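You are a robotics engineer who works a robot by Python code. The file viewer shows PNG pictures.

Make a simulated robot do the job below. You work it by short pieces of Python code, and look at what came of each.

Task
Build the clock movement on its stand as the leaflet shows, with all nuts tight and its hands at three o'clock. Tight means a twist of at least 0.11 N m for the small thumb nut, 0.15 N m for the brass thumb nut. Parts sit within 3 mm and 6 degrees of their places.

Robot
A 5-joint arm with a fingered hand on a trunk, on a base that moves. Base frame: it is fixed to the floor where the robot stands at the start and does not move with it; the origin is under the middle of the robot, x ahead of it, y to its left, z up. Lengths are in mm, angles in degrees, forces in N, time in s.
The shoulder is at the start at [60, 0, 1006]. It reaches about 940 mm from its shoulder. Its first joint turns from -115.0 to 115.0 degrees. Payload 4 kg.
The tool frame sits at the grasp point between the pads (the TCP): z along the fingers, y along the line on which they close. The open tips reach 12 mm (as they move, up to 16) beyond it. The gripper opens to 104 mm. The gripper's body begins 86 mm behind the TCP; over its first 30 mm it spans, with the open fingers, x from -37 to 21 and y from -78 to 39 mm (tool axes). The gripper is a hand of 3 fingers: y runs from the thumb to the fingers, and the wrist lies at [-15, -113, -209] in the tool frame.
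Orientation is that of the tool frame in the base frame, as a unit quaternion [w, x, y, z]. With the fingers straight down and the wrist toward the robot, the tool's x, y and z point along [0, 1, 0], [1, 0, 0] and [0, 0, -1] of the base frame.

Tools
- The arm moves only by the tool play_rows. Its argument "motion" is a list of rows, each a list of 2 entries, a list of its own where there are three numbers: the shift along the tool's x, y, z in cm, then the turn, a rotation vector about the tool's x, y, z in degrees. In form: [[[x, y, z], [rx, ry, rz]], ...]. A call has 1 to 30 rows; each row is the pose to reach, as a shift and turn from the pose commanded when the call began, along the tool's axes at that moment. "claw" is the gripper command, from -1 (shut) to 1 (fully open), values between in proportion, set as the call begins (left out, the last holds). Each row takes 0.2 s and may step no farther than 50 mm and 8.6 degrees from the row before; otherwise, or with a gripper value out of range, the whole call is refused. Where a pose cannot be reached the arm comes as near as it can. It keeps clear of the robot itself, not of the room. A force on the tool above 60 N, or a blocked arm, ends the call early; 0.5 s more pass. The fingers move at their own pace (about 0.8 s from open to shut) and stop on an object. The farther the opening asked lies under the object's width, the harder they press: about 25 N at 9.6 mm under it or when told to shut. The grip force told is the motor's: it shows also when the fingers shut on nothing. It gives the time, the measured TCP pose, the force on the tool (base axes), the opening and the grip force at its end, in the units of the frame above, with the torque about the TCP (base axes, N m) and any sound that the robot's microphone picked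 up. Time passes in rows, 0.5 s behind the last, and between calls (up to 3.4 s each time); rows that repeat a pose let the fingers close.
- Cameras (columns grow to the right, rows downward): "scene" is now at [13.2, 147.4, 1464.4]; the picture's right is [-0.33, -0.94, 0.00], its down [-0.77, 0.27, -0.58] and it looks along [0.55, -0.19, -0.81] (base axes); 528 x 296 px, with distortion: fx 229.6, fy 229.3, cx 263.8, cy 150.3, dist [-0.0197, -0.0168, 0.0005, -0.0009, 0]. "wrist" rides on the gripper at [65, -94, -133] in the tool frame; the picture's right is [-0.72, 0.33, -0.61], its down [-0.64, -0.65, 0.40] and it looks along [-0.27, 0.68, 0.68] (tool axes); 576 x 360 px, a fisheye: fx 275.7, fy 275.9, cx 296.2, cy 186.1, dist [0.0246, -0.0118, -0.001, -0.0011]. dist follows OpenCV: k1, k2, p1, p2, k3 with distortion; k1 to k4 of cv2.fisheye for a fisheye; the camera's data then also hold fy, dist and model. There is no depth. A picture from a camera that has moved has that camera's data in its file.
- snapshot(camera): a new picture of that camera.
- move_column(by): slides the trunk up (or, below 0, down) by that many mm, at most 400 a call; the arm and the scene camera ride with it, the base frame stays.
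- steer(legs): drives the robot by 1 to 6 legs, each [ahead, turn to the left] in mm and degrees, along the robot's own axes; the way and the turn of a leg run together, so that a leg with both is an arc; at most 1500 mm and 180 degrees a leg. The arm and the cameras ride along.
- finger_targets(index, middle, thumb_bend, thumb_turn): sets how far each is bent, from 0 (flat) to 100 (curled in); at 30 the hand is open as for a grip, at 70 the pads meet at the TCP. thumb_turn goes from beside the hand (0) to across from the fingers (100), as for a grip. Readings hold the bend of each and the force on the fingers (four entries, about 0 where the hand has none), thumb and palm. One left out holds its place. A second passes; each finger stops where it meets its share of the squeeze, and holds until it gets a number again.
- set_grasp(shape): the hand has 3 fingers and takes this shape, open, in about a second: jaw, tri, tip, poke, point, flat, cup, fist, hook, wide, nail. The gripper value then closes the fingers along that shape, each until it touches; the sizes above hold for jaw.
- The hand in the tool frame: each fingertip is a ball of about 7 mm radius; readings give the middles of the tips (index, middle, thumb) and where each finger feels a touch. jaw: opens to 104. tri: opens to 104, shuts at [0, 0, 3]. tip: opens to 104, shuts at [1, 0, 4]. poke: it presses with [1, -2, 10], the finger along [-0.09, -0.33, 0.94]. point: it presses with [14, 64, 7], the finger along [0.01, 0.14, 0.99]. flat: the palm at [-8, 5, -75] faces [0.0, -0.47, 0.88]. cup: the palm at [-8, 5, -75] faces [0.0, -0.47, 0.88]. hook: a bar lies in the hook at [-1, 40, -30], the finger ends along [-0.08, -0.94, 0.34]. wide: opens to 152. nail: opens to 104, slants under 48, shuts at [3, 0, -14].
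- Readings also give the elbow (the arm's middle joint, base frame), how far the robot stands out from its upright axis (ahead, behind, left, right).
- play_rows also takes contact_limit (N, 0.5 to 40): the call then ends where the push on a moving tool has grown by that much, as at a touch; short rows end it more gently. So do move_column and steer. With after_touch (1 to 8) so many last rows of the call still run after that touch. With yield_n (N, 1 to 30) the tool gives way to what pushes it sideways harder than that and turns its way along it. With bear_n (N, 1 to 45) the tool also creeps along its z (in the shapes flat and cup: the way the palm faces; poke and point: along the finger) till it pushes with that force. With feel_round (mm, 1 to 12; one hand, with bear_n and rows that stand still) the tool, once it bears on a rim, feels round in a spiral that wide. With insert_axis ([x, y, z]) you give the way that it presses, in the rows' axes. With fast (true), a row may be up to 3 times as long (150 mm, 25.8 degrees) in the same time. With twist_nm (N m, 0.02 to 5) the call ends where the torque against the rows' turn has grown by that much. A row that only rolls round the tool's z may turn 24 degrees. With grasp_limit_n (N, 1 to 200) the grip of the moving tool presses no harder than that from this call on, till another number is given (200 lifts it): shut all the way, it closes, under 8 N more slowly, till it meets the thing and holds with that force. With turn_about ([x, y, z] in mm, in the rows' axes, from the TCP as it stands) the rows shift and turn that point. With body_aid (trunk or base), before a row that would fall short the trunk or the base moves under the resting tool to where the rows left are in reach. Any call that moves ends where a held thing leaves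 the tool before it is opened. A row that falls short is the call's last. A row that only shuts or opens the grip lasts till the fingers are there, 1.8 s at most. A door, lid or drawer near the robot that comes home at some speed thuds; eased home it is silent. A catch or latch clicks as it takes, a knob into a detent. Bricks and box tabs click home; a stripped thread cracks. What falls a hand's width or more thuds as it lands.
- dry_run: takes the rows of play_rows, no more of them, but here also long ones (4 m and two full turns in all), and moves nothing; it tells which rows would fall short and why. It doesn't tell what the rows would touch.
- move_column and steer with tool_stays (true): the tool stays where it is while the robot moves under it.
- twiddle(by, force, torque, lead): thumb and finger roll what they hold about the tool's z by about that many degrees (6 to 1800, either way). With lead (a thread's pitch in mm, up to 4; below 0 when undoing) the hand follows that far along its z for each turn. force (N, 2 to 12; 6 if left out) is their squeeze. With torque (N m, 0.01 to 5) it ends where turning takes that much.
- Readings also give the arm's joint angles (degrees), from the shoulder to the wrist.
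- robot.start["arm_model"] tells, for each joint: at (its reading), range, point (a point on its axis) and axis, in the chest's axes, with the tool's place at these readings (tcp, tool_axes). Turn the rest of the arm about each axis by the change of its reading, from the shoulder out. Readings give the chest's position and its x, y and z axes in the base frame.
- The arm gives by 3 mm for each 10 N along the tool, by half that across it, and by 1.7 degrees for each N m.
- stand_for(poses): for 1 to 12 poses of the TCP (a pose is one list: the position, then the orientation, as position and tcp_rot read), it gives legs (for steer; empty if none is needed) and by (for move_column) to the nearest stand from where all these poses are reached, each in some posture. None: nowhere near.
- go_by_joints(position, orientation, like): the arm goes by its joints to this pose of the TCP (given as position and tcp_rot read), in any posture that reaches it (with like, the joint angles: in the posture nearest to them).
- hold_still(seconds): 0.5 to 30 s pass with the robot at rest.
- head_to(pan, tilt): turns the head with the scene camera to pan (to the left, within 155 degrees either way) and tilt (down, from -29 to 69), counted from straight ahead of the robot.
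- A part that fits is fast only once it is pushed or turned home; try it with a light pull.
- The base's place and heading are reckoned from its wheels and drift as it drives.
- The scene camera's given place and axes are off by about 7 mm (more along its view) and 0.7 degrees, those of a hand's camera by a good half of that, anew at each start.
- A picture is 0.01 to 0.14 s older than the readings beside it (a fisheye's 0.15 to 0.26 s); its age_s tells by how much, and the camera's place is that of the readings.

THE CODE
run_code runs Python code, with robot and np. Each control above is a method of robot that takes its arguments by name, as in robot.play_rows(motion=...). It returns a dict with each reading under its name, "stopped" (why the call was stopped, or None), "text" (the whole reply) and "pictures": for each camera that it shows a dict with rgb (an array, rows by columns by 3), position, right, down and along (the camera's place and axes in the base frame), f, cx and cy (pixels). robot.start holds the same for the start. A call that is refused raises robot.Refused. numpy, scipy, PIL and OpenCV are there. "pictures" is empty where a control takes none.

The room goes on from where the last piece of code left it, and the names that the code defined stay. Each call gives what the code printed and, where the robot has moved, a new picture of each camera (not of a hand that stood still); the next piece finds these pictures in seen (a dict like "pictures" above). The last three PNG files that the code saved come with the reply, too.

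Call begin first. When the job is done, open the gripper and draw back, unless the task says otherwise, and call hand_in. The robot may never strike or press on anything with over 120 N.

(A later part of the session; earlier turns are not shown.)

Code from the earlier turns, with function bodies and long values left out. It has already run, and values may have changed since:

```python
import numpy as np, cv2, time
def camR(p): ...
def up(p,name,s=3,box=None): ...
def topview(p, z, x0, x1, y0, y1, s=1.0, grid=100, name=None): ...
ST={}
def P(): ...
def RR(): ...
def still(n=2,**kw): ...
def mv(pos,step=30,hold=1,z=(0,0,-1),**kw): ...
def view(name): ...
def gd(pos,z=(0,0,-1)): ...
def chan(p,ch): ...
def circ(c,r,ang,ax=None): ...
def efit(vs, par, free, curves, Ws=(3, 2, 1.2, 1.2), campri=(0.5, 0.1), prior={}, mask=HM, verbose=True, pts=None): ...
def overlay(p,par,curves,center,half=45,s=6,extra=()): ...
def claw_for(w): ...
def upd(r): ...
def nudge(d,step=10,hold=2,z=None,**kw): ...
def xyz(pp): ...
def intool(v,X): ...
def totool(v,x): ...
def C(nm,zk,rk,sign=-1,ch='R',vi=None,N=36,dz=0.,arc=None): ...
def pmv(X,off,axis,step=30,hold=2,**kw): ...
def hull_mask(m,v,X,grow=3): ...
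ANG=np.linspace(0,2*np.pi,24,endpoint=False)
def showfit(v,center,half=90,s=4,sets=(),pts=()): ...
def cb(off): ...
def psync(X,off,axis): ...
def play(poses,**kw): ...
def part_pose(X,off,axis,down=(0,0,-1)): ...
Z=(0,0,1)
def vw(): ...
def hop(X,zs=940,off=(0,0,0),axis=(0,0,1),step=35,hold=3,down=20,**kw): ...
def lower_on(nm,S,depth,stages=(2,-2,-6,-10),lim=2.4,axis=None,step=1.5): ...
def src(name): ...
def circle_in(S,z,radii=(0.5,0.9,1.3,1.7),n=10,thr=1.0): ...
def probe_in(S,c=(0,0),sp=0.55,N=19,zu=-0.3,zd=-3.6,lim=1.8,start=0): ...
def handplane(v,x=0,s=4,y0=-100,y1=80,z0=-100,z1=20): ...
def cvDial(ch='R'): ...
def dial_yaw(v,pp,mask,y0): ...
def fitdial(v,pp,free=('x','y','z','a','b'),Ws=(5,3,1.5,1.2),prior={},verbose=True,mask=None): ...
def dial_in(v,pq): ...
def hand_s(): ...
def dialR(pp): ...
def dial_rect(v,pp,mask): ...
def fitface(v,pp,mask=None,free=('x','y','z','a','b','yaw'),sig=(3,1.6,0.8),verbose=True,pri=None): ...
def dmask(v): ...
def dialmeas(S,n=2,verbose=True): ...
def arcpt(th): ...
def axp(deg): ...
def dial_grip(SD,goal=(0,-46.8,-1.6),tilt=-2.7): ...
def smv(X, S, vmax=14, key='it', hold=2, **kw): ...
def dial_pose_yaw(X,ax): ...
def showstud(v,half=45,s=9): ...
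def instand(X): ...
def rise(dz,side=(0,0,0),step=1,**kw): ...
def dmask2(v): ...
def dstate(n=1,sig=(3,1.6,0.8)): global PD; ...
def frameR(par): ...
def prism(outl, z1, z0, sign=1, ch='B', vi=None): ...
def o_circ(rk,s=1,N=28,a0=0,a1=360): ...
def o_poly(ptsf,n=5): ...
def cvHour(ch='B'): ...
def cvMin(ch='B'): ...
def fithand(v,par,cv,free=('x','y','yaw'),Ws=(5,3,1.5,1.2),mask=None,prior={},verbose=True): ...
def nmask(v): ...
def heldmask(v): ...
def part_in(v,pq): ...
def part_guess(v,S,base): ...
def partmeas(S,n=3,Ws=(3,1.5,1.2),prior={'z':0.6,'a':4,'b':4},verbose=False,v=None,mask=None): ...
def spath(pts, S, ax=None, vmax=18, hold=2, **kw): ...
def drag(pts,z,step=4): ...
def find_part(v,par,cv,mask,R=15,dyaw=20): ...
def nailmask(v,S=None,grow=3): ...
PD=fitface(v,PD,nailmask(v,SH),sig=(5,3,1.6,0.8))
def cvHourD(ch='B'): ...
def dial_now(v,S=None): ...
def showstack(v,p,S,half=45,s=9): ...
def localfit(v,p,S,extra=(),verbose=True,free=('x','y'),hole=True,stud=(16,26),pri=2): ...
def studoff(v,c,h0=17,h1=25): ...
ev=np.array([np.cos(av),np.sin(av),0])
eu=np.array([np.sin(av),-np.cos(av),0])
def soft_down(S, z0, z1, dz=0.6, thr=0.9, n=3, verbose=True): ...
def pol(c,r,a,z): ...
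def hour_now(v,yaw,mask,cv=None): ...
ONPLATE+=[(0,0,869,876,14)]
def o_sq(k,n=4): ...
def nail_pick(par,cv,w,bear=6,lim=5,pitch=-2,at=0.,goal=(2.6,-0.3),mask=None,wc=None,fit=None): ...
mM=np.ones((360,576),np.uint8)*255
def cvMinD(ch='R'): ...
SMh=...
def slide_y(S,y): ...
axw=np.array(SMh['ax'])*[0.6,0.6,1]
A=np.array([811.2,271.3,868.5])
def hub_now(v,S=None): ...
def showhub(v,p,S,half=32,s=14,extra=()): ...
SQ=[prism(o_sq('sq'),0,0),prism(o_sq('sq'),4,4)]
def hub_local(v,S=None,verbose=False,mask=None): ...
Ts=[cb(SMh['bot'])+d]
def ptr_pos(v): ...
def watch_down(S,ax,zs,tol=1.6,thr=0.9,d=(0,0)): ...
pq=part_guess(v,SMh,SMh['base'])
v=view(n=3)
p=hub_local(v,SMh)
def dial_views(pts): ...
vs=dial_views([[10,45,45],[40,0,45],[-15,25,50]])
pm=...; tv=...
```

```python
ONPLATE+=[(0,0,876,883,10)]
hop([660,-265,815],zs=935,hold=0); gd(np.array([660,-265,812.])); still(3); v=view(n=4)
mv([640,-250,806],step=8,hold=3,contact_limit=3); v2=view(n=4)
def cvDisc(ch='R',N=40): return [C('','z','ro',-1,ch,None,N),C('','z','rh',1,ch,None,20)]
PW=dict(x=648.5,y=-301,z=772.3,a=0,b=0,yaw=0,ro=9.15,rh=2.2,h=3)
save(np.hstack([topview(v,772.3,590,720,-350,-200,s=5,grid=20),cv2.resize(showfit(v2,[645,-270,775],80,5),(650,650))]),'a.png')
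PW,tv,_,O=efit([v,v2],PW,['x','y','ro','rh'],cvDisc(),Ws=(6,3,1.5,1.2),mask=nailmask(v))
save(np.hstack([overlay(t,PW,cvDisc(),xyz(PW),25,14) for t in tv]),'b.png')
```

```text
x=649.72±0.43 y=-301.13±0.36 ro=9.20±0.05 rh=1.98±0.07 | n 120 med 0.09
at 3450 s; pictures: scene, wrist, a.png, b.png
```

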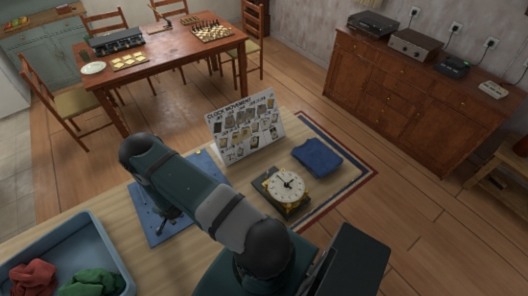

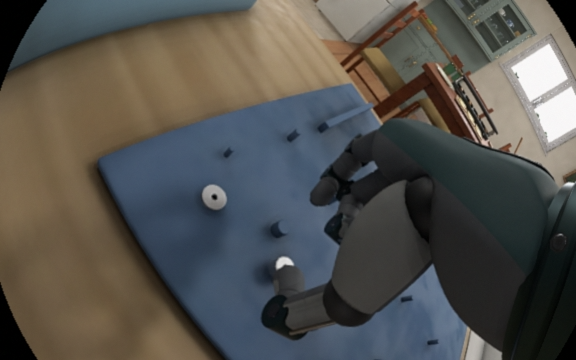

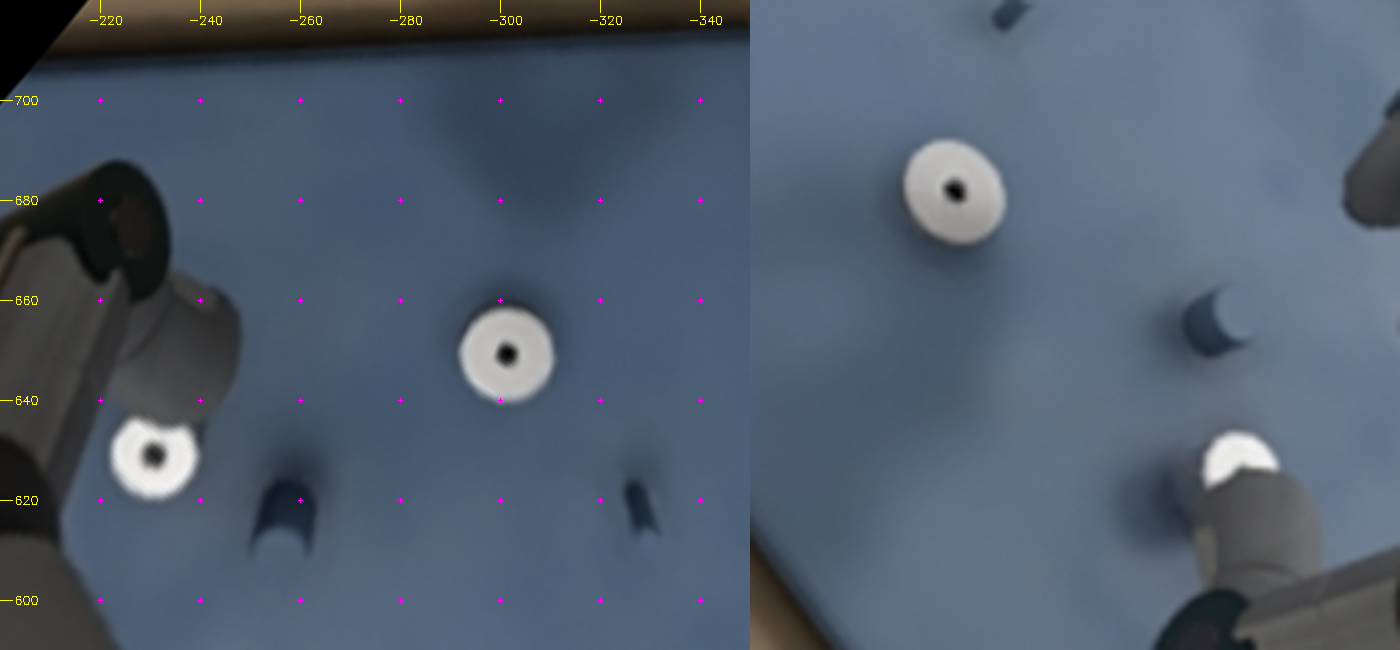

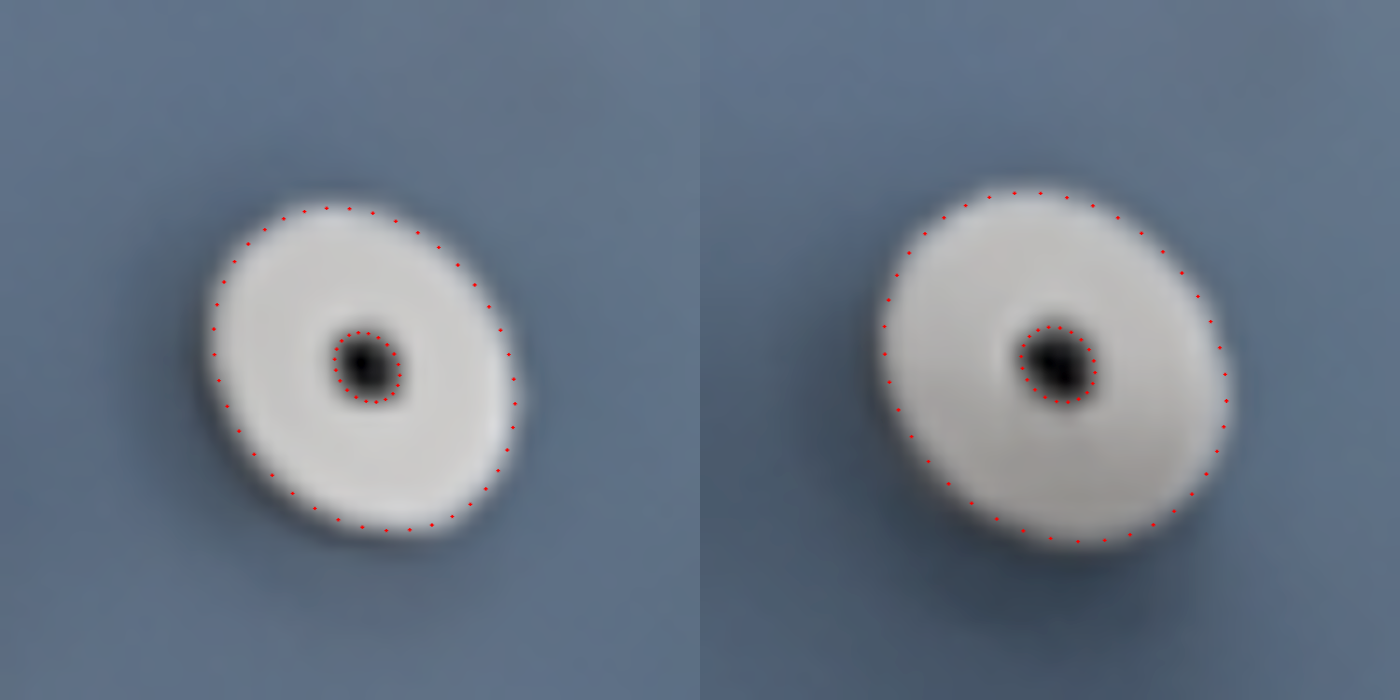

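```python
rise(25,step=10); upd(robot.set_grasp(shape='point')); still(7); offI=np.array(ST['fingertips'][0]); hand_s()
dr=np.array([np.cos(np.radians(72)),np.sin(np.radians(72)),0]); X0=xyz(PW)-dr*19.5
pmv([X0[0],X0[1],815],offI,Z,step=15,hold=0); psync([X0[0],X0[1],795],offI,Z); pmv([X0[0],X0[1],780],offI,Z,step=3,hold=1,contact_limit=3)
r=pmv([X0[0],X0[1],772],offI,Z,step=0.7,hold=2,contact_limit=2); still(3); hand_s(); zc=cb(offI)[2]+0.9; print(zc)
pmv([X0[0],X0[1],zc],offI,Z,hold=1); X1=X0+dr*30; r=pmv([X1[0],X1[1],zc],offI,Z,step=2.5,hold=2,contact_limit=3); hand_s()
X2=X1-dr*3; pmv([X2[0],X2[1],zc+1],offI,Z,hold=0); rise(35,step=7)
upd(robot.set_grasp(shape='nail')); still(4,claw=claw_for(30)); gd(np.array([662,-250,808.])); still(2); v=view(n=3)
save(topview(v,772.3,590,720,-350,-200,s=5,grid=20),'a.png')
```

```text
w 0.0 gf 0.1 [0.0, 0.1, 0.1] [[14.1, 61.5, 0.9], [-9.8, -7.0, -58.0], [16.7, 30.0, -26.4]] None [-0.22, -0.05, 0.03]
  extra: {'stopped in row 13': "the force on the tool changed by as much as was asked; the commanded pose now lies on the row's line, as far a"}
  w 95.9 gf 0.2 [0.9, 0.0, 0.0] [[14.1, 62.9, 0.0], [-9.8, -7.0, -58.0], [16.7, 30.0, -26.4]] [[13.4, 62.8, 6.4], None, None] [0.54, 0.51, 1.8]
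773.7000109309652
  w 95.9 gf 0.0 [0.3, 0.0, 0.0] [[12.8, 62.4, -0.2], [-9.8, -7.0, -58.0], [16.7, 30.0, -26.4]] [[12.5, 61.8, 5.3], None, None] [0.19, -0.36, 0.33]
at 3472 s; pictures: scene, wrist, a.png
```

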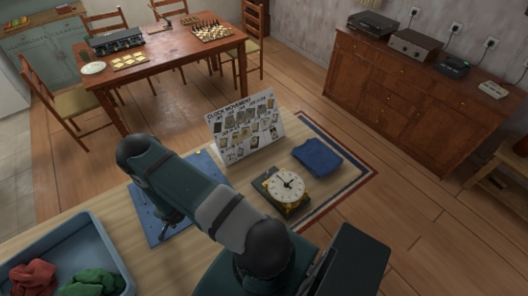

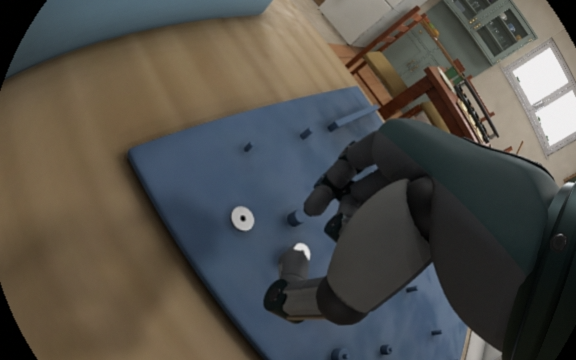

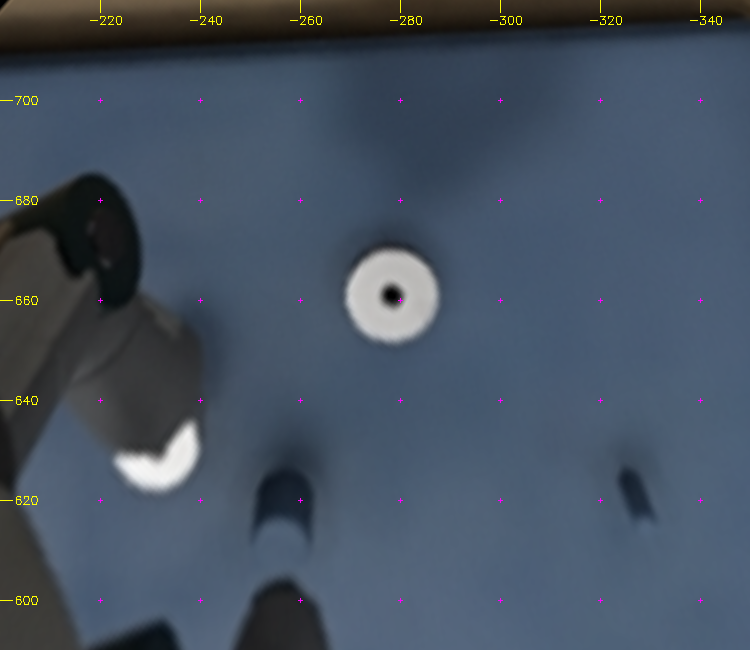

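```python
PW.update(x=661,y=-278.4); PW=fithand(v,PW,cvDisc(),free=('x','y'),mask=nailmask(v))
fitW=lambda v,par: fithand(v,par,cvDisc(),free=('x','y'),mask=mM,Ws=(4,2,1.2))
PW,ims=nail_pick(PW,cvDisc(),22,bear=10,lim=6,pitch=-1.2,goal=(2.8,-0.3),mask=mM,fit=fitW)
v=view(n=3); pq=fitW(v,PW); print('on mat, in tool',intool(v,xyz(pq))); ims.append(overlay(v,pq,cvDisc(),xyz(pq),60,7))
rise(9,step=2,grasp_limit_n=3.5); hand_s(); v=view(n=3); ims.append(showfit(v,totool(v,[2.8,0,-12]),60,7))
save(np.vstack([np.hstack(ims[:2]),np.hstack(ims[2:])]),'a.png')
```

```text
x=660.89±0.08 y=-278.39±0.07 | n 60 med 0.09
x=660.07±0.12 y=-277.25±0.11 | n 31 med 0.23
  extra: {'stopped in row 8': "the force on the tool changed by as much as was asked; the commanded pose now lies on the row's line, as far a"}
  w 22.3 gf 0.0 [2.8, 0.0, 8.7] [[1.9, 17.9, -13.8], [-9.2, -3.7, -47.0], [2.1, -19.3, -14.9]] [[6.6, 14.0, -7.0], None, [-0.5, -20.3, -7.9]] [0.95, 1.39, 9.37]
  w 13.6 gf 5.2 [9.0, 0.1, 11.1] [[2.7, 12.6, -14.0], [-9.2, -4.4, -55.6], [1.3, -14.6, -15.7]] [[5.3, 9.2, -8.7], None, [1.6, -11.3, -8.8]] [1.25, 1.52, 9.85]
  tcp [ 658.8 -276.6  762.4]
x=659.83±0.11 y=-279.08±0.09 | n 39 med 0.23
on mat, in tool [ 2.67  0.47 -9.89]
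  OFF from cmd [-0.9  0.9 -5.3]
  w 12.9 gf 3.4 [2.5, 0.0, 2.5] [[3.2, 12.5, -14.1], [-10.1, -3.7, -54.7], [1.3, -14.6, -15.7]] [[1.8, 7.1, -9.0], None, [1.7, -11.2, -7.9]] [0.16, 0.26, -0.03]
at 3484 s; pictures: scene, wrist, a.png
```

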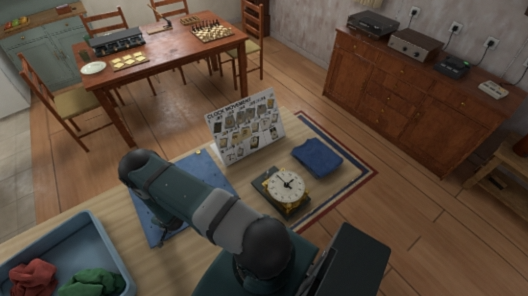

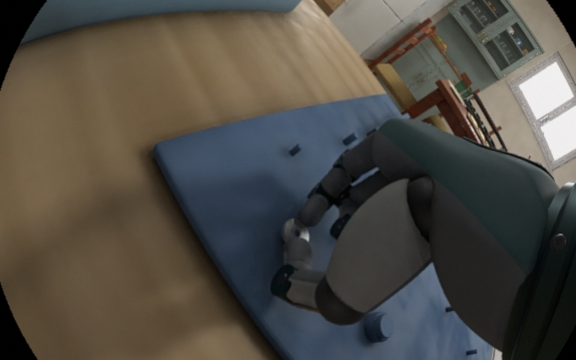

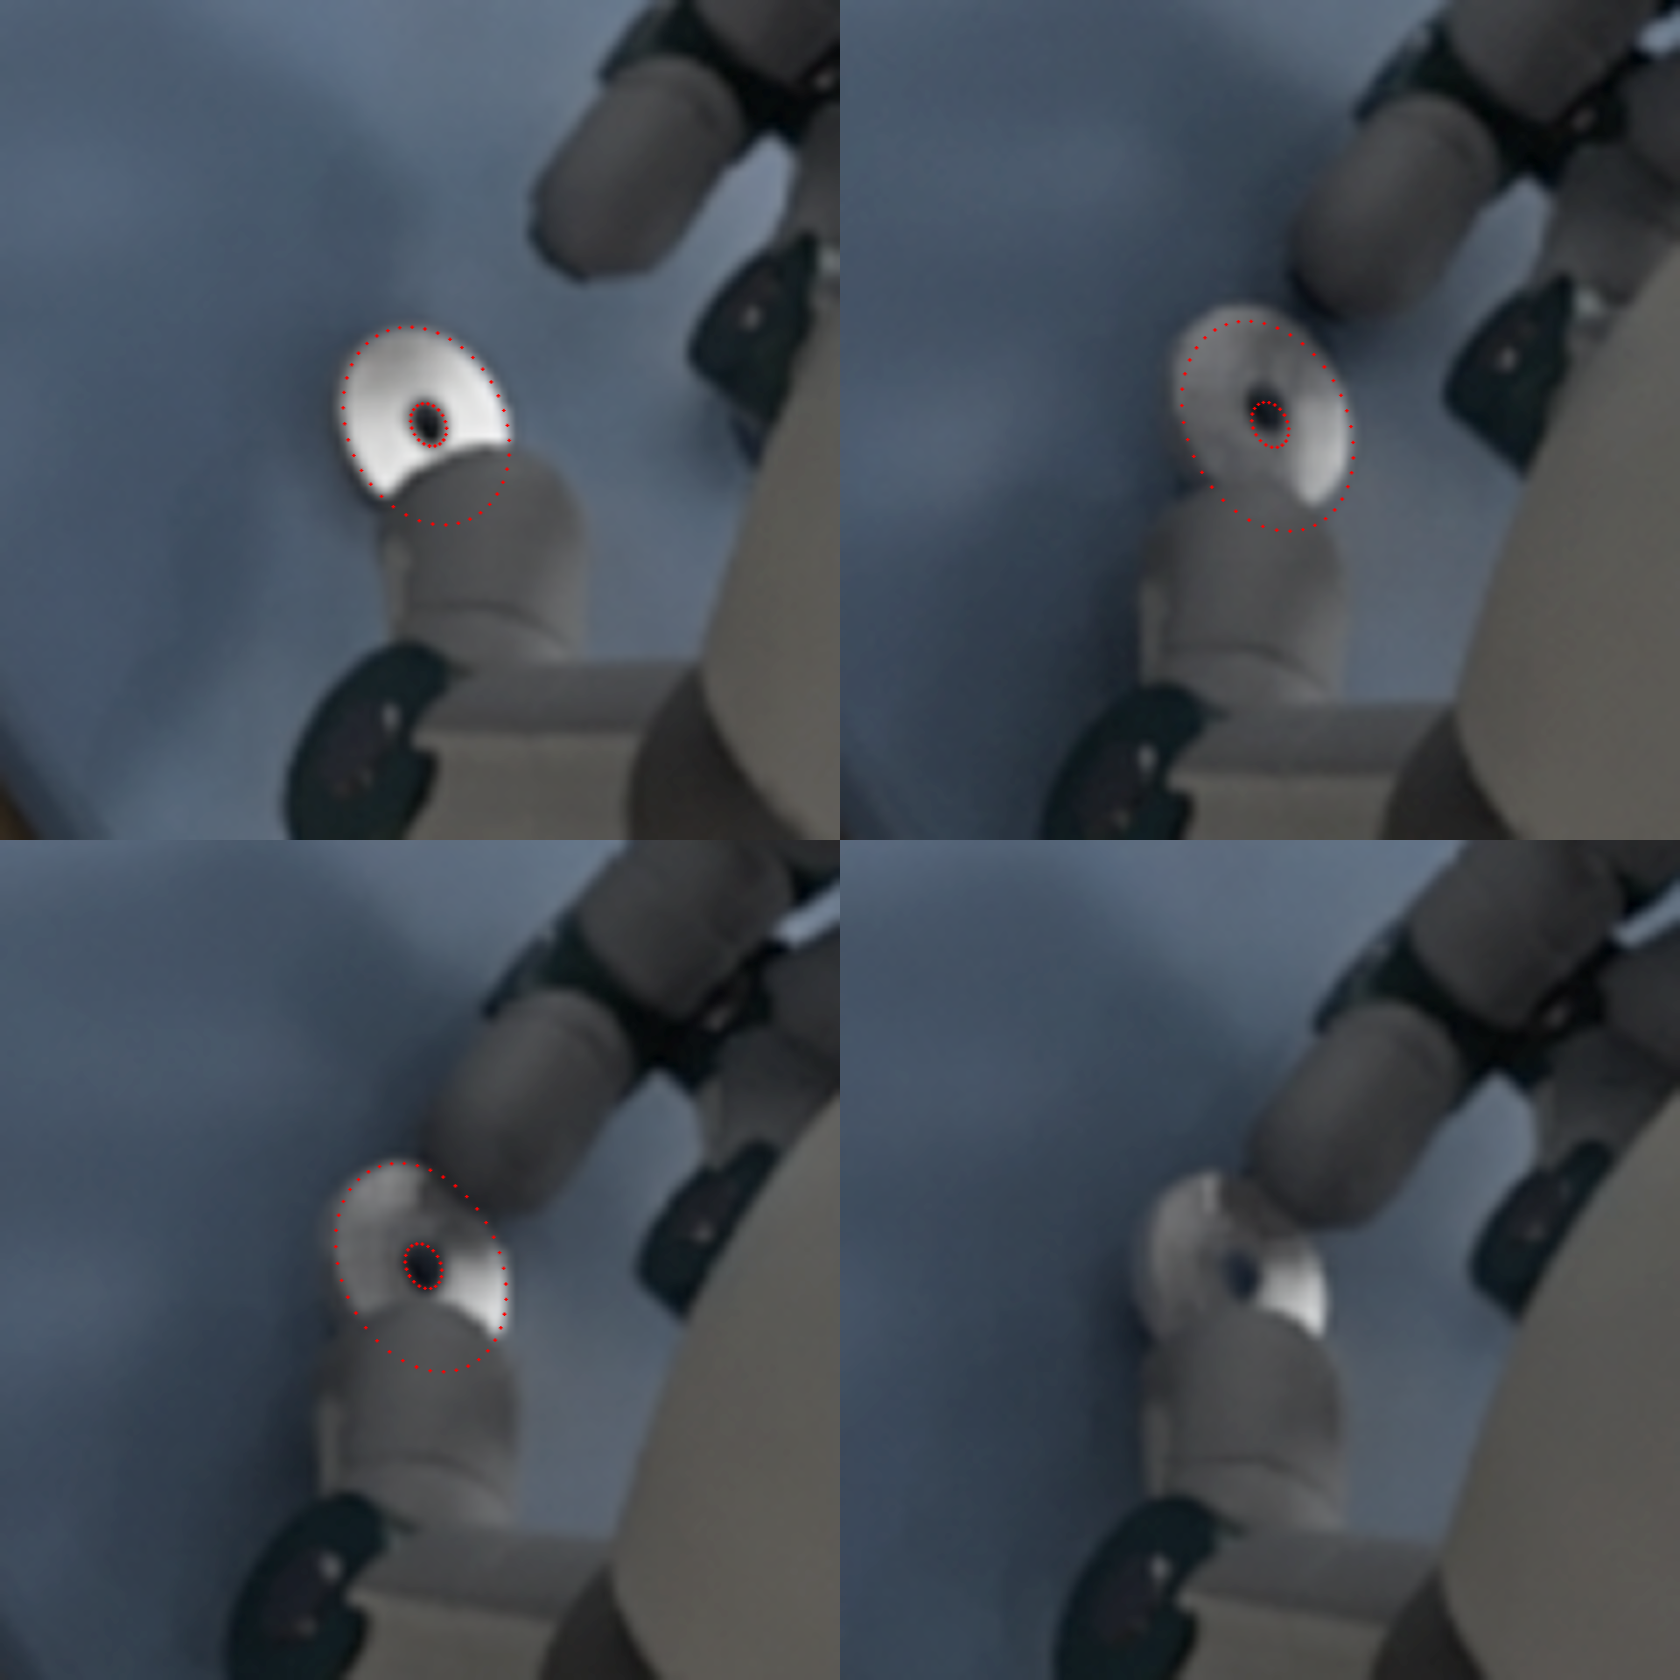

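```python
ST['cmd']=(P(),RR()); gd(P()+[0,0,6],z=RR()[:,2]); still(1)
PW['h']=3.0
SW=dict(base=dict(PW),cv=cvDisc(),mask=mM,it=np.array([3.0,-1.2,-11.0]),ax=np.array([0,0,1.]),d=np.array([0,1.,0]))
def holemeas(S,v=None,n=3,ch='L',y=None,rh=None):
    v=view(n=n) if v is None else v; pq=part_guess(v,S,S['base'])
    if rh: pq['rh']=rh
    pq=fithand(v,pq,[C('','z','rh',1,ch,None,24)],free=('x','y'),mask=S['mask'],Ws=(3,1.5,1.2),verbose=False); S['it']=intool(v,xyz(pq)); S.update(v=v,pq=pq)
    if y is not None: slide_y(S,y)
    else: print('  hole in tool',S['it'])
v0=view(n=2); holemeas(SW,v0); X=cb(SW['it'])
r=spath([[X[0]+15,X[1]+5,790],[770,-200,783],[790,-60,780]],SW,ax=Z,vmax=24,hold=2); hand_s(); holemeas(SW)
save(np.hstack([showfit(v0,totool(v0,[3,-1,-11]),30,14),showfit(SW['v'],totool(SW['v'],[3,-1,-11]),30,14,[(SW['pq'],cvDisc(),(255,0,0))])]),'a.png')
```

```text
hole in tool [  4.52  -1.78 -11.02]
  w 11.2 gf 3.2 [2.6, 0.0, 2.7] [[3.2, 12.5, -14.1], [-10.1, -3.7, -54.7], [1.8, -14.8, -15.6]] [[2.1, 6.9, -7.6], None, [2.1, -9.8, -8.4]] [0.05, 0.11, -0.05]
  hole in tool [  4.7   -2.3  -11.02]
at 3489 s; pictures: scene, wrist, a.png
```

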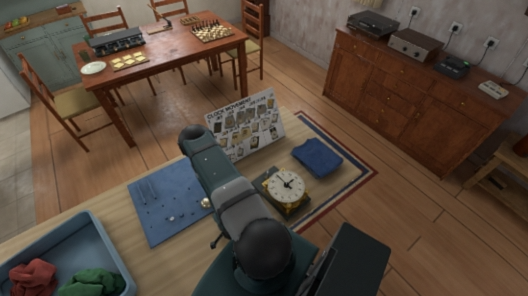

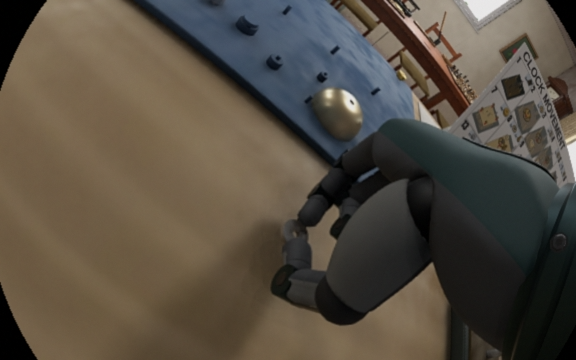

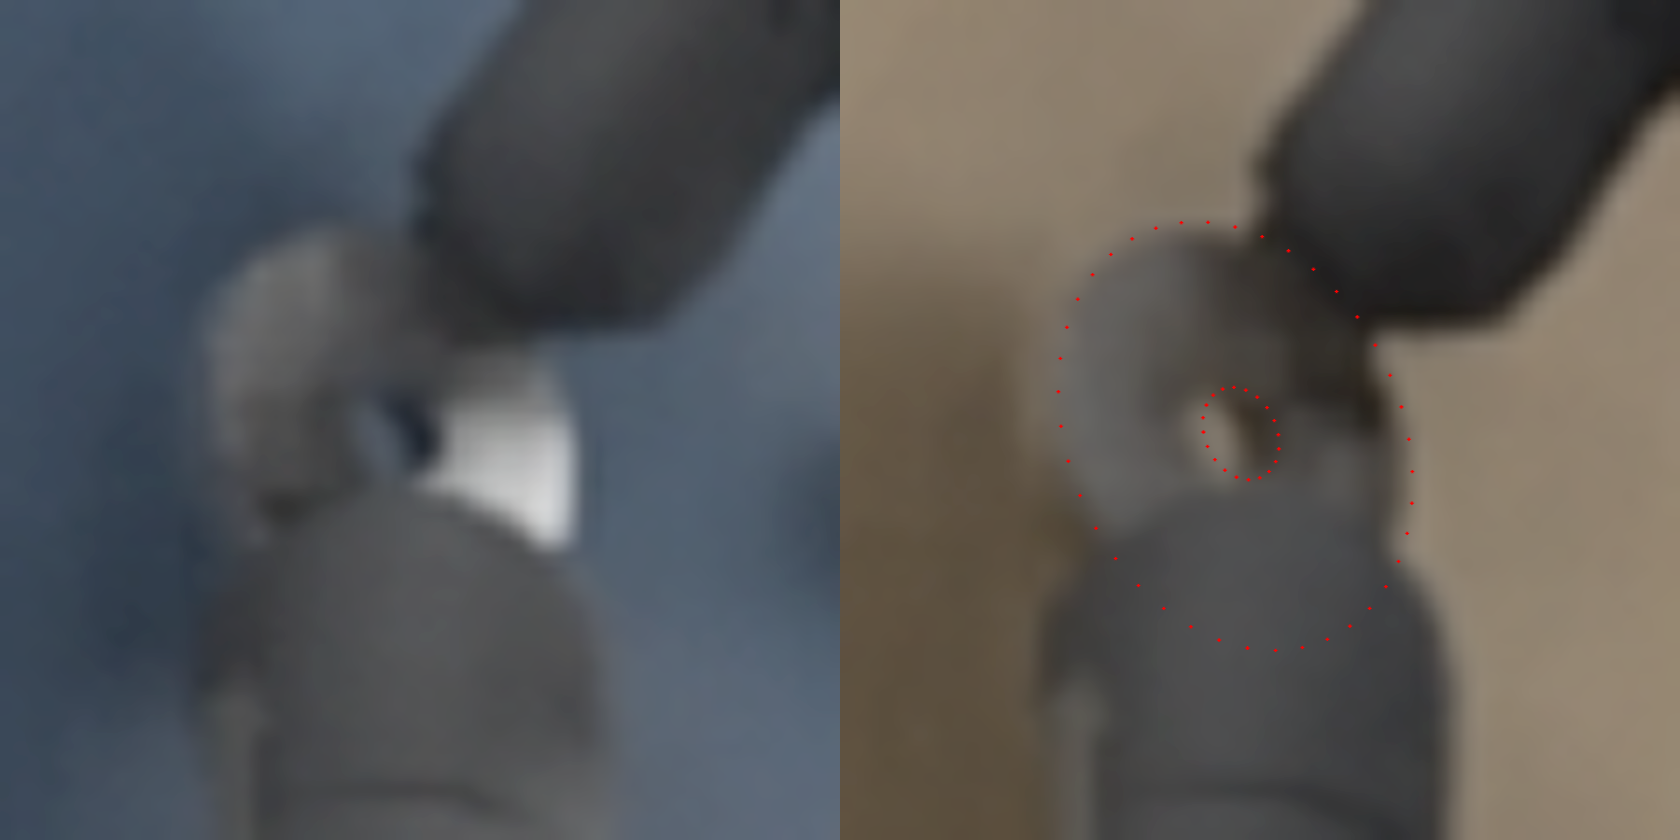

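```python
vprev=SW['v']; r=spath([[775,40,778],[755,118,778]],SW,ax=Z,vmax=24,hold=2); hand_s(); v=view(n=3)
ims=[up(w,None,14,(275,212,315,252)) for w in (vprev,v)]
ps=[part_pose(cb(SW['it'])+d,SW['it'],Z) for d in ([0,0,8],[0,0,16],[0,0,8],[0,0,0],[0,0,8],[0,0,16],[0,0,8],[0,0,0],[0,0,0],[0,0,0])]; play(ps); hand_s(); v=view(n=3); ims.append(up(v,None,14,(275,212,315,252)))
save(gain(np.hstack(ims),1.4),'a.png')
```

```text
w 11.2 gf 2.9 [3.1, 0.0, 3.1] [[3.9, 11.9, -12.3], [-9.0, -2.3, -54.4], [1.9, -14.5, -15.8]] [[2.3, 7.3, -7.5], None, [2.5, -8.0, -7.7]] [0.15, 0.23, -0.11]
  w 12.4 gf 3.1 [2.5, 0.0, 2.4] [[4.4, 12.1, -14.3], [-9.1, -4.4, -52.9], [2.2, -14.3, -15.0]] [[1.6, 7.3, -8.4], None, [0.7, -9.5, -7.8]] [-0.26, 0.13, 0.13]
at 3493 s; pictures: scene, wrist, a.png
```

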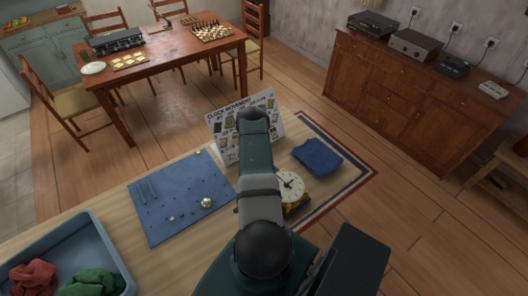

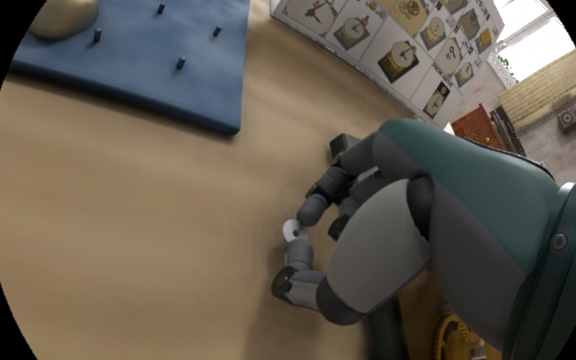

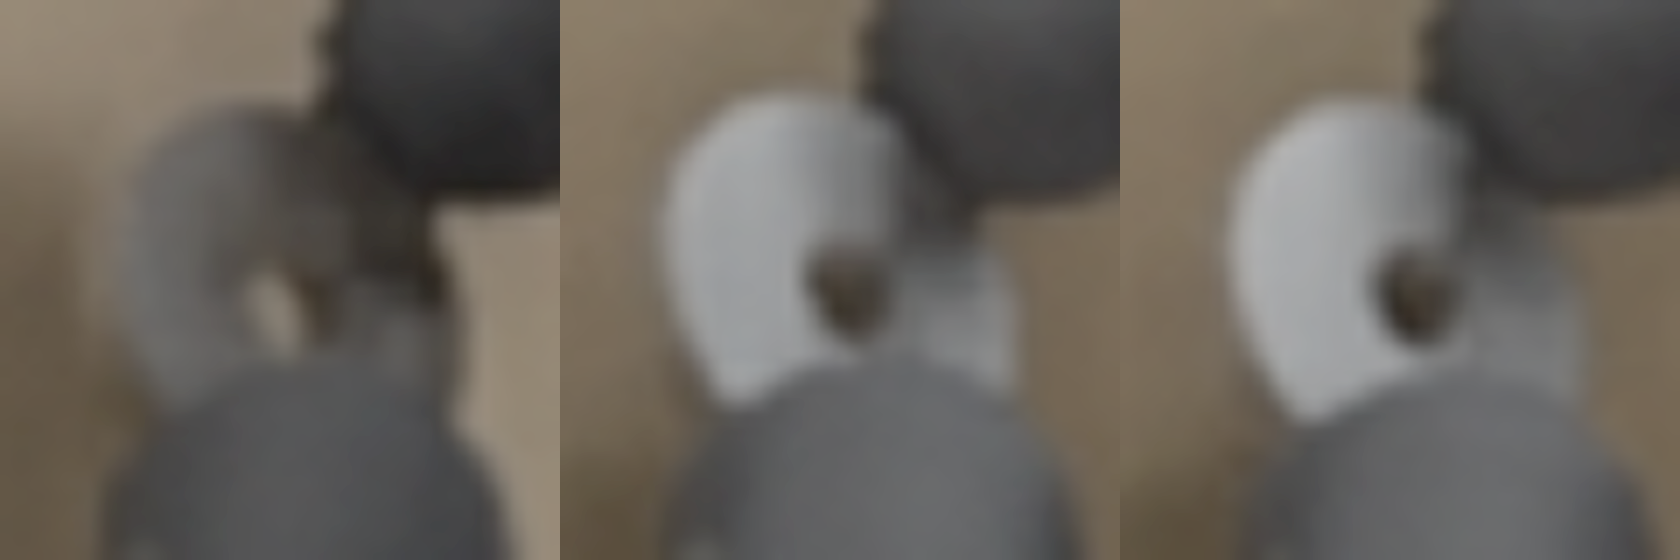

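```python
mW=np.ones((360,576),np.uint8)*255
cv2.fillPoly(mW,[np.array([(279,250),(284,242),(292,238),(303,237),(312,246),(313,278),(320,278),(326,262),(335,235),(360,200),(576,100),(576,360),(255,360),(262,280),(277,268)]),np.array([(294,212),(300,198),(330,160),(380,115),(576,100),(360,200),(335,215),(322,222),(312,229),(304,231),(297,226)])],0)
SW.update(mask=mW,it=np.array([4.2,-1.2,-9.8]),cv=cvDisc('B',60)); SW['base'].update(ro=9.1,rh=2.1)
pq=fithand(v,part_guess(v,SW,SW['base']),SW['cv'],free=('x','y','a','b'),mask=mW,Ws=(3,1.5,1.2),prior={'a':6,'b':6}); SW.update(part_in(v,pq)); im1=overlay(v,pq,SW['cv'],xyz(pq),30,14); slide_y(SW,-1.1)
r=spath([[752,118,860],[770,170,905],[802,258,906],[809,269,904]],SW,ax=Z,vmax=24,hold=3); hand_s()
def hub2(v,S=None,verbose=False):
    m=nailmask(v,S)
    hull_mask(m,v,np.vstack([circ(A+[0,0,6],14,ANG),circ(A+eu*48+[0,0,6],7,ANG)]),3); hull_mask(m,v,np.vstack([circ(A-ev*32+[0,0,12],8,ANG),circ(A+ev*76+[0,0,12],5,ANG)]),3)
    p=fitface(v,PD,m,free=('x','y','z','yaw'),sig=(2,0.8),verbose=verbose); return dict(p,x=p['x']-1.2,y=p['y']+0.6)
v=view(n=3); p=hub2(v,SW,True)
save(np.hstack([im1,showhub(v,p,SW,30,14)]),'a.png')
```

```text
x=754.56±0.10 y=118.17±0.11 a=-4.72±1.62 b=0.07±1.33 | n 40 med 0.11
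  in tool [ 4.61 -1.45 -9.8 ] axis deg [-2.16 -4.15] pointer -0.1 world yaw 152.5 tilt -4.7 0.1
  slid [ 4.38 -1.1  -9.33] bot [ 4.26 -1.32 -6.34]
  w 11.2 gf 2.7 [2.2, 0.1, 2.4] [[4.4, 10.5, -14.1], [-9.1, -4.4, -52.9], [2.2, -14.3, -15.0]] [[5.1, 6.7, -7.2], None, [1.8, -9.9, -6.7]] [0.01, 0.06, -0.19]
  face {'x': 811.97, 'y': 272.03, 'z': 868.49, 'a': -0.27, 'b': 0.07, 'yaw': 188.42} corr 0.99 7864
at 3497 s; pictures: scene, wrist, a.png
```

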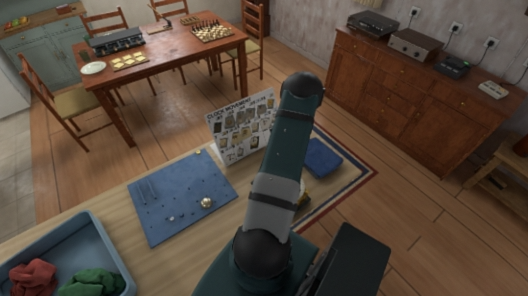

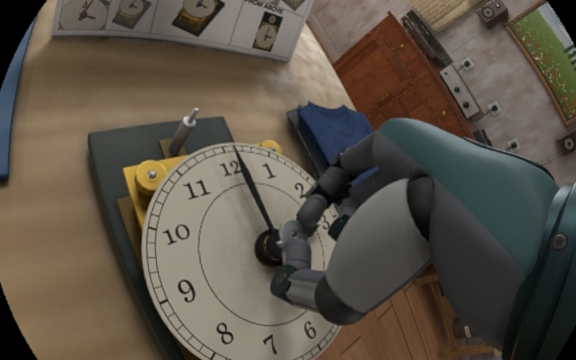

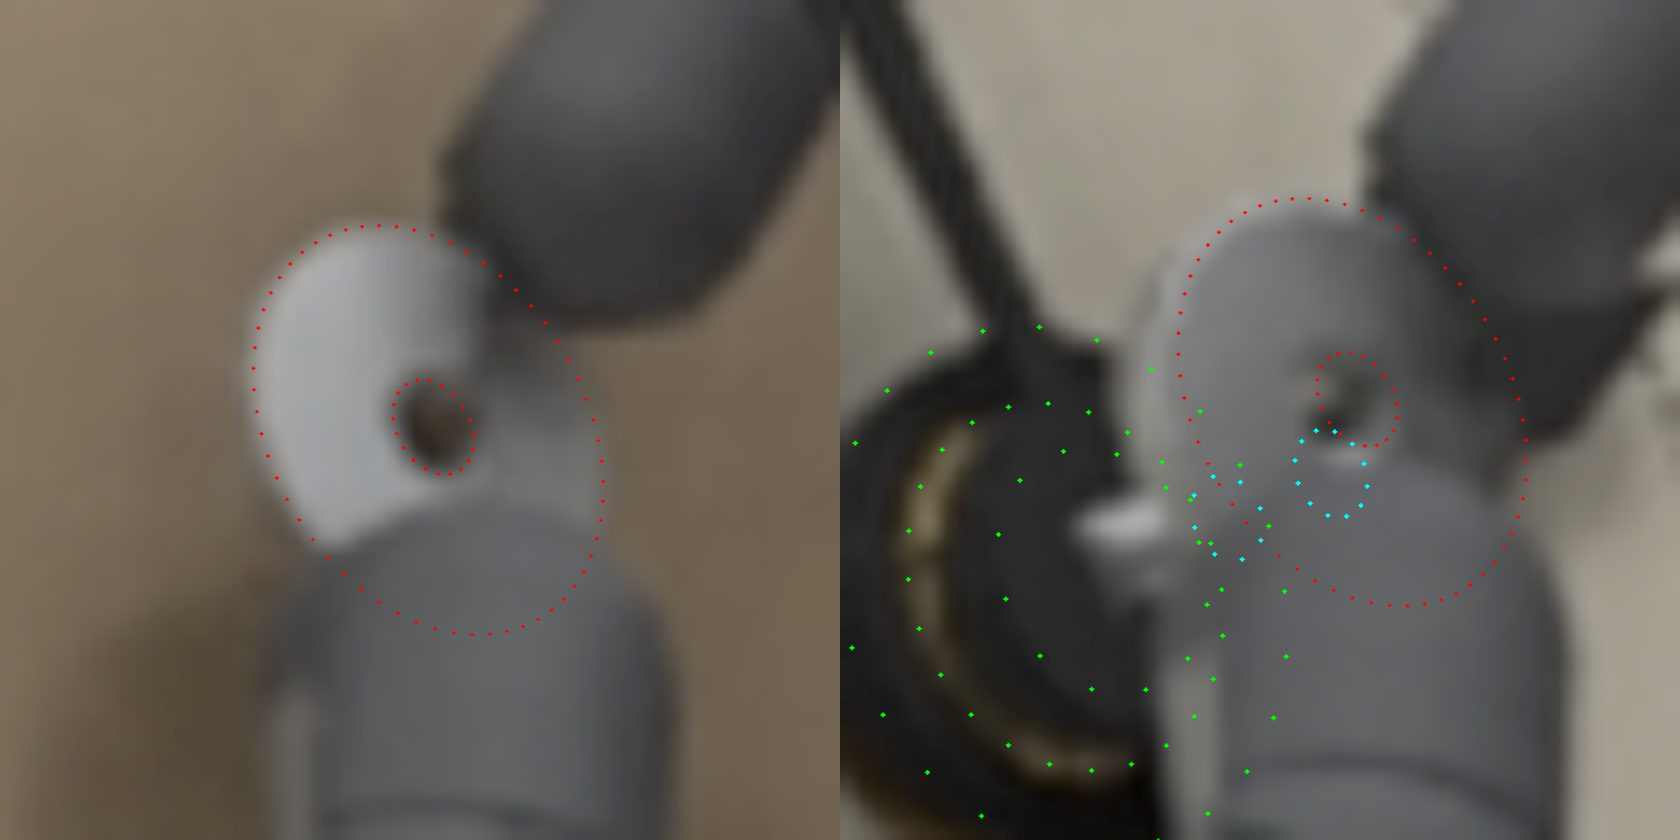

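```python
for n in ['hub2','soft_down','probe_in','circle_in','spath','smv','totool','view','showhub']:
    try: src(n)
    except Exception as e: print(n,e)
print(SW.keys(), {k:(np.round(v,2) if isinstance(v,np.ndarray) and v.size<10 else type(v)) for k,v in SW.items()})
```

```text
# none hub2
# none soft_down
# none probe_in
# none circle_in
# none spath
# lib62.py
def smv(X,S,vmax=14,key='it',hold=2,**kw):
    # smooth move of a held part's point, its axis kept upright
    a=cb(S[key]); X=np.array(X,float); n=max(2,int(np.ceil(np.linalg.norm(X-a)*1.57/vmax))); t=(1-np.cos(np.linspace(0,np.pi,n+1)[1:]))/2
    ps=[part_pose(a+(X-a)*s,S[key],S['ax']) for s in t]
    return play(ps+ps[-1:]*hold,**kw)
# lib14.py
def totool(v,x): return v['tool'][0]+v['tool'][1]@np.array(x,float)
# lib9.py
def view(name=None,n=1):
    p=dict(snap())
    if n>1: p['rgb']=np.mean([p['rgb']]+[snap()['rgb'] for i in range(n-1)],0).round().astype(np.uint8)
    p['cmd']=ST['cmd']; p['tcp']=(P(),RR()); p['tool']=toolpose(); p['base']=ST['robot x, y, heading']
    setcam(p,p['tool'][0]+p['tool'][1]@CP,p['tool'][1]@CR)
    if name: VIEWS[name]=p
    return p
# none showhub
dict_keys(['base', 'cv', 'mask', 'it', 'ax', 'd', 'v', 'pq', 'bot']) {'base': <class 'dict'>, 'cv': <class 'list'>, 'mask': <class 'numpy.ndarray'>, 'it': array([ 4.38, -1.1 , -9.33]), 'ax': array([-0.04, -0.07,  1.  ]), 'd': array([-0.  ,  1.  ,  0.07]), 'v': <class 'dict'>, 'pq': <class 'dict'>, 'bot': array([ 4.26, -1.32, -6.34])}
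at 3497 s; pictures: none, as the robot has not moved
```

```python
import inspect, glob
for n in ['part_pose','cb','pmv','pick_nut','showfit','up','save']:
    src(n)
```

```text
# lib33.py
# lib19.py
# lib15.py
# lib51.py
# lib17.py
# lib.py
# lib9.py
at 3497 s; pictures: none, as the robot has not moved
```

```python
v=view(n=3); p=hub2(v,SW); print(xyz(p), 'bot',totool(v,SW['bot']),'cmd bot',cb(SW['bot'])); hand_s()
save(showhub(v,p,SW),'a.png'); save(gain(up(v,None,3),1.3),'b.png')
print(SW['base'])
```

```text
[810.77 272.63 868.49] bot [808.97 268.12 901.53] cmd bot [809.23 268.91 901.01]
  w 11.2 gf 2.7 [2.2, 0.1, 2.4] [[4.4, 10.5, -14.1], [-9.1, -4.4, -52.9], [2.2, -14.3, -15.0]] [[5.1, 6.7, -7.2], None, [1.8, -9.9, -6.7]] [0.01, 0.06, -0.19]
{'x': 660.0714228728928, 'y': -277.24626626651576, 'z': 772.3, 'a': 0, 'b': 0, 'yaw': 0, 'ro': 9.1, 'rh': 2.1, 'h': 3.0}
at 3497 s; pictures: a.png, b.png
```

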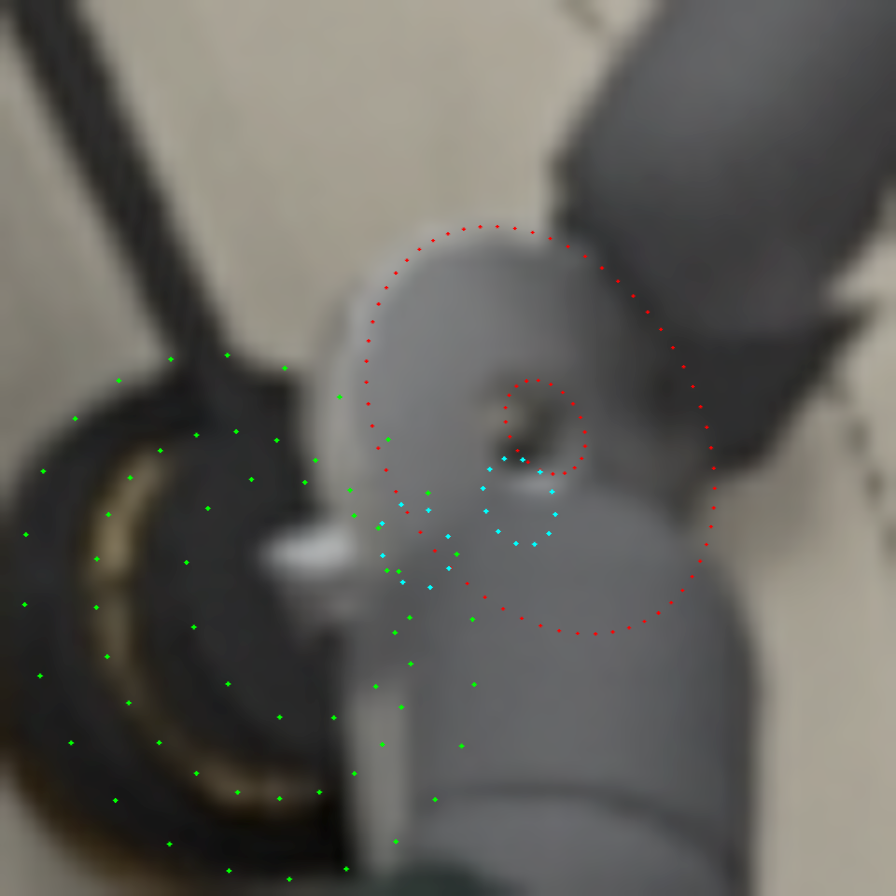

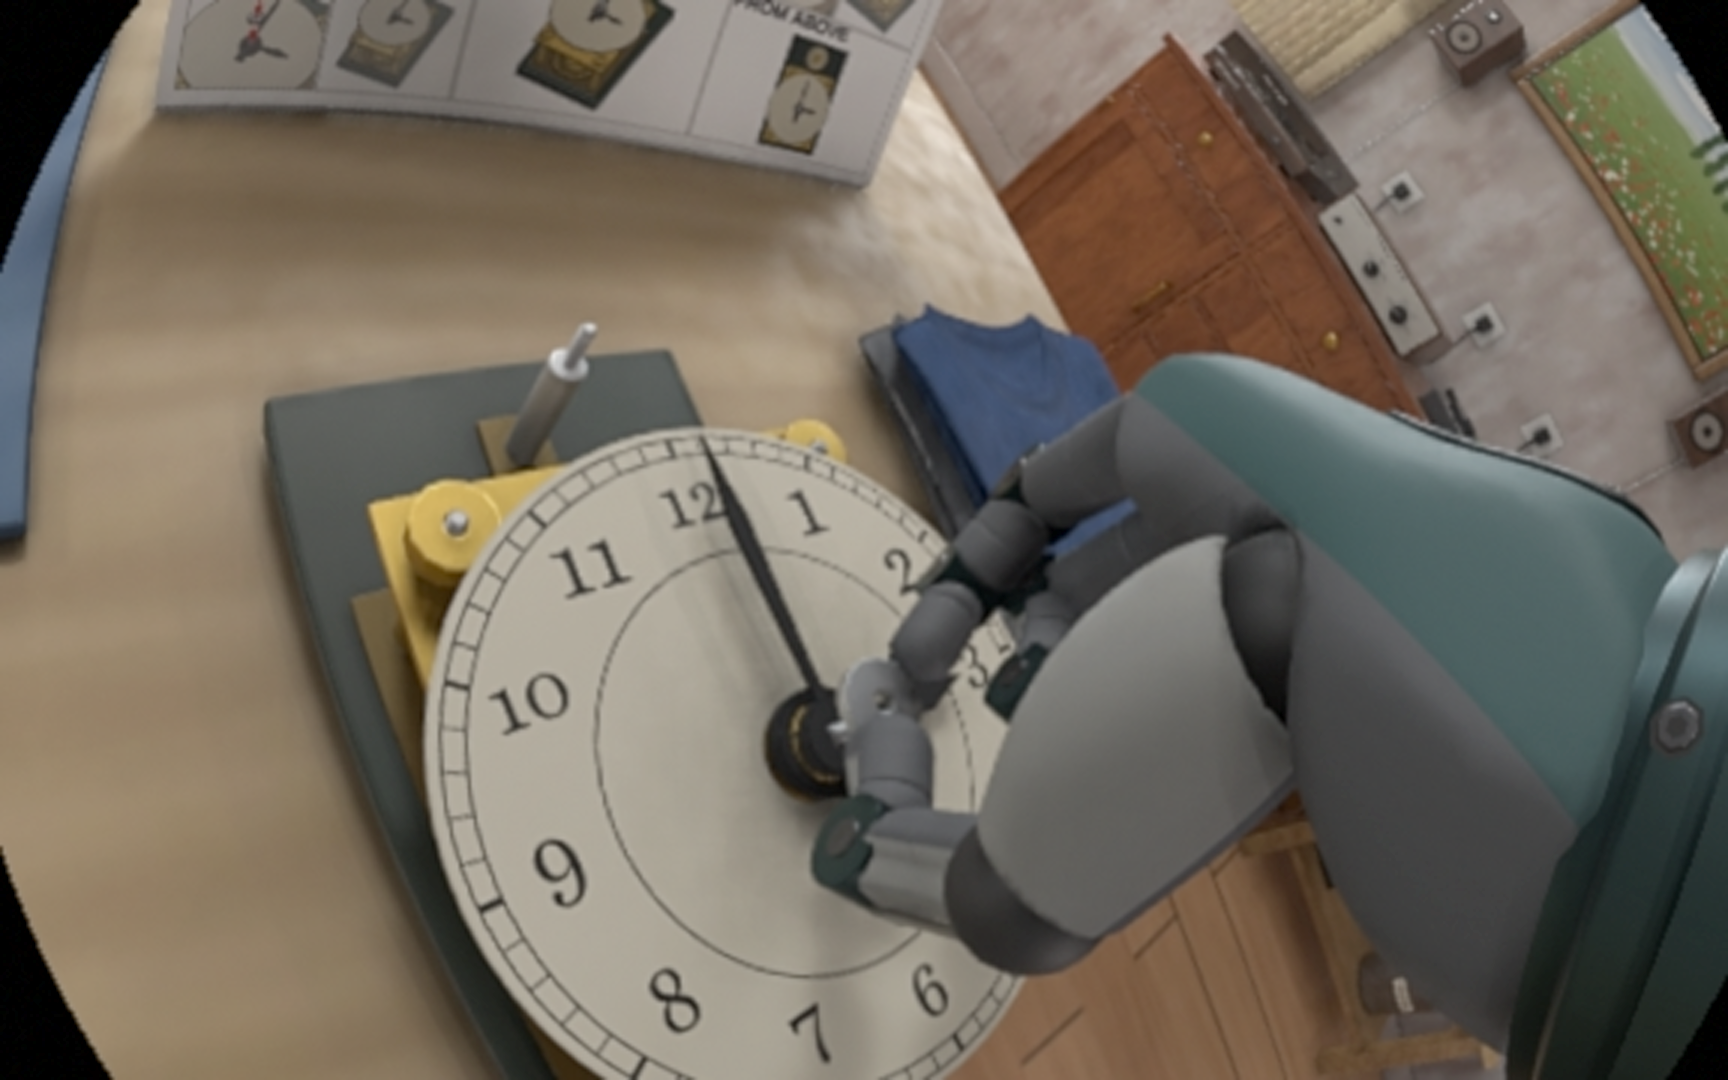

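```python
SW['it']=np.array([4.55,-1.7,-8.7]); SW['bot']=SW['it']+3*SW['ax']
top=xyz(p)+[0,0,27.8]; d=top-totool(v,SW['bot']); print('d',d)
SW['T']=cb(SW['bot'])+d
smv(SW['T']+[0,0,3.0],SW,vmax=2,key='bot',hold=3)
v=view(n=3); p=hub2(v,SW); top=xyz(p)+[0,0,27.8]; print(top, 'bot',totool(v,SW['bot']),'cmd bot',cb(SW['bot'])); hand_s()
save(showhub(v,p,SW),'a.png')
```

```text
d [ 1.54  5.08 -4.61]
[810.99 273.22 895.87] bot [811.18 273.84 898.28] cmd bot [811.03 273.42 898.77]
  w 11.1 gf 2.7 [2.2, 0.0, 2.3] [[4.4, 10.5, -14.1], [-9.1, -4.4, -52.9], [2.2, -14.3, -15.0]] [[4.2, 7.8, -7.2], None, [2.2, -9.5, -6.7]] [0.27, 0.18, -0.18]
at 3499 s; pictures: scene, wrist, a.png
```

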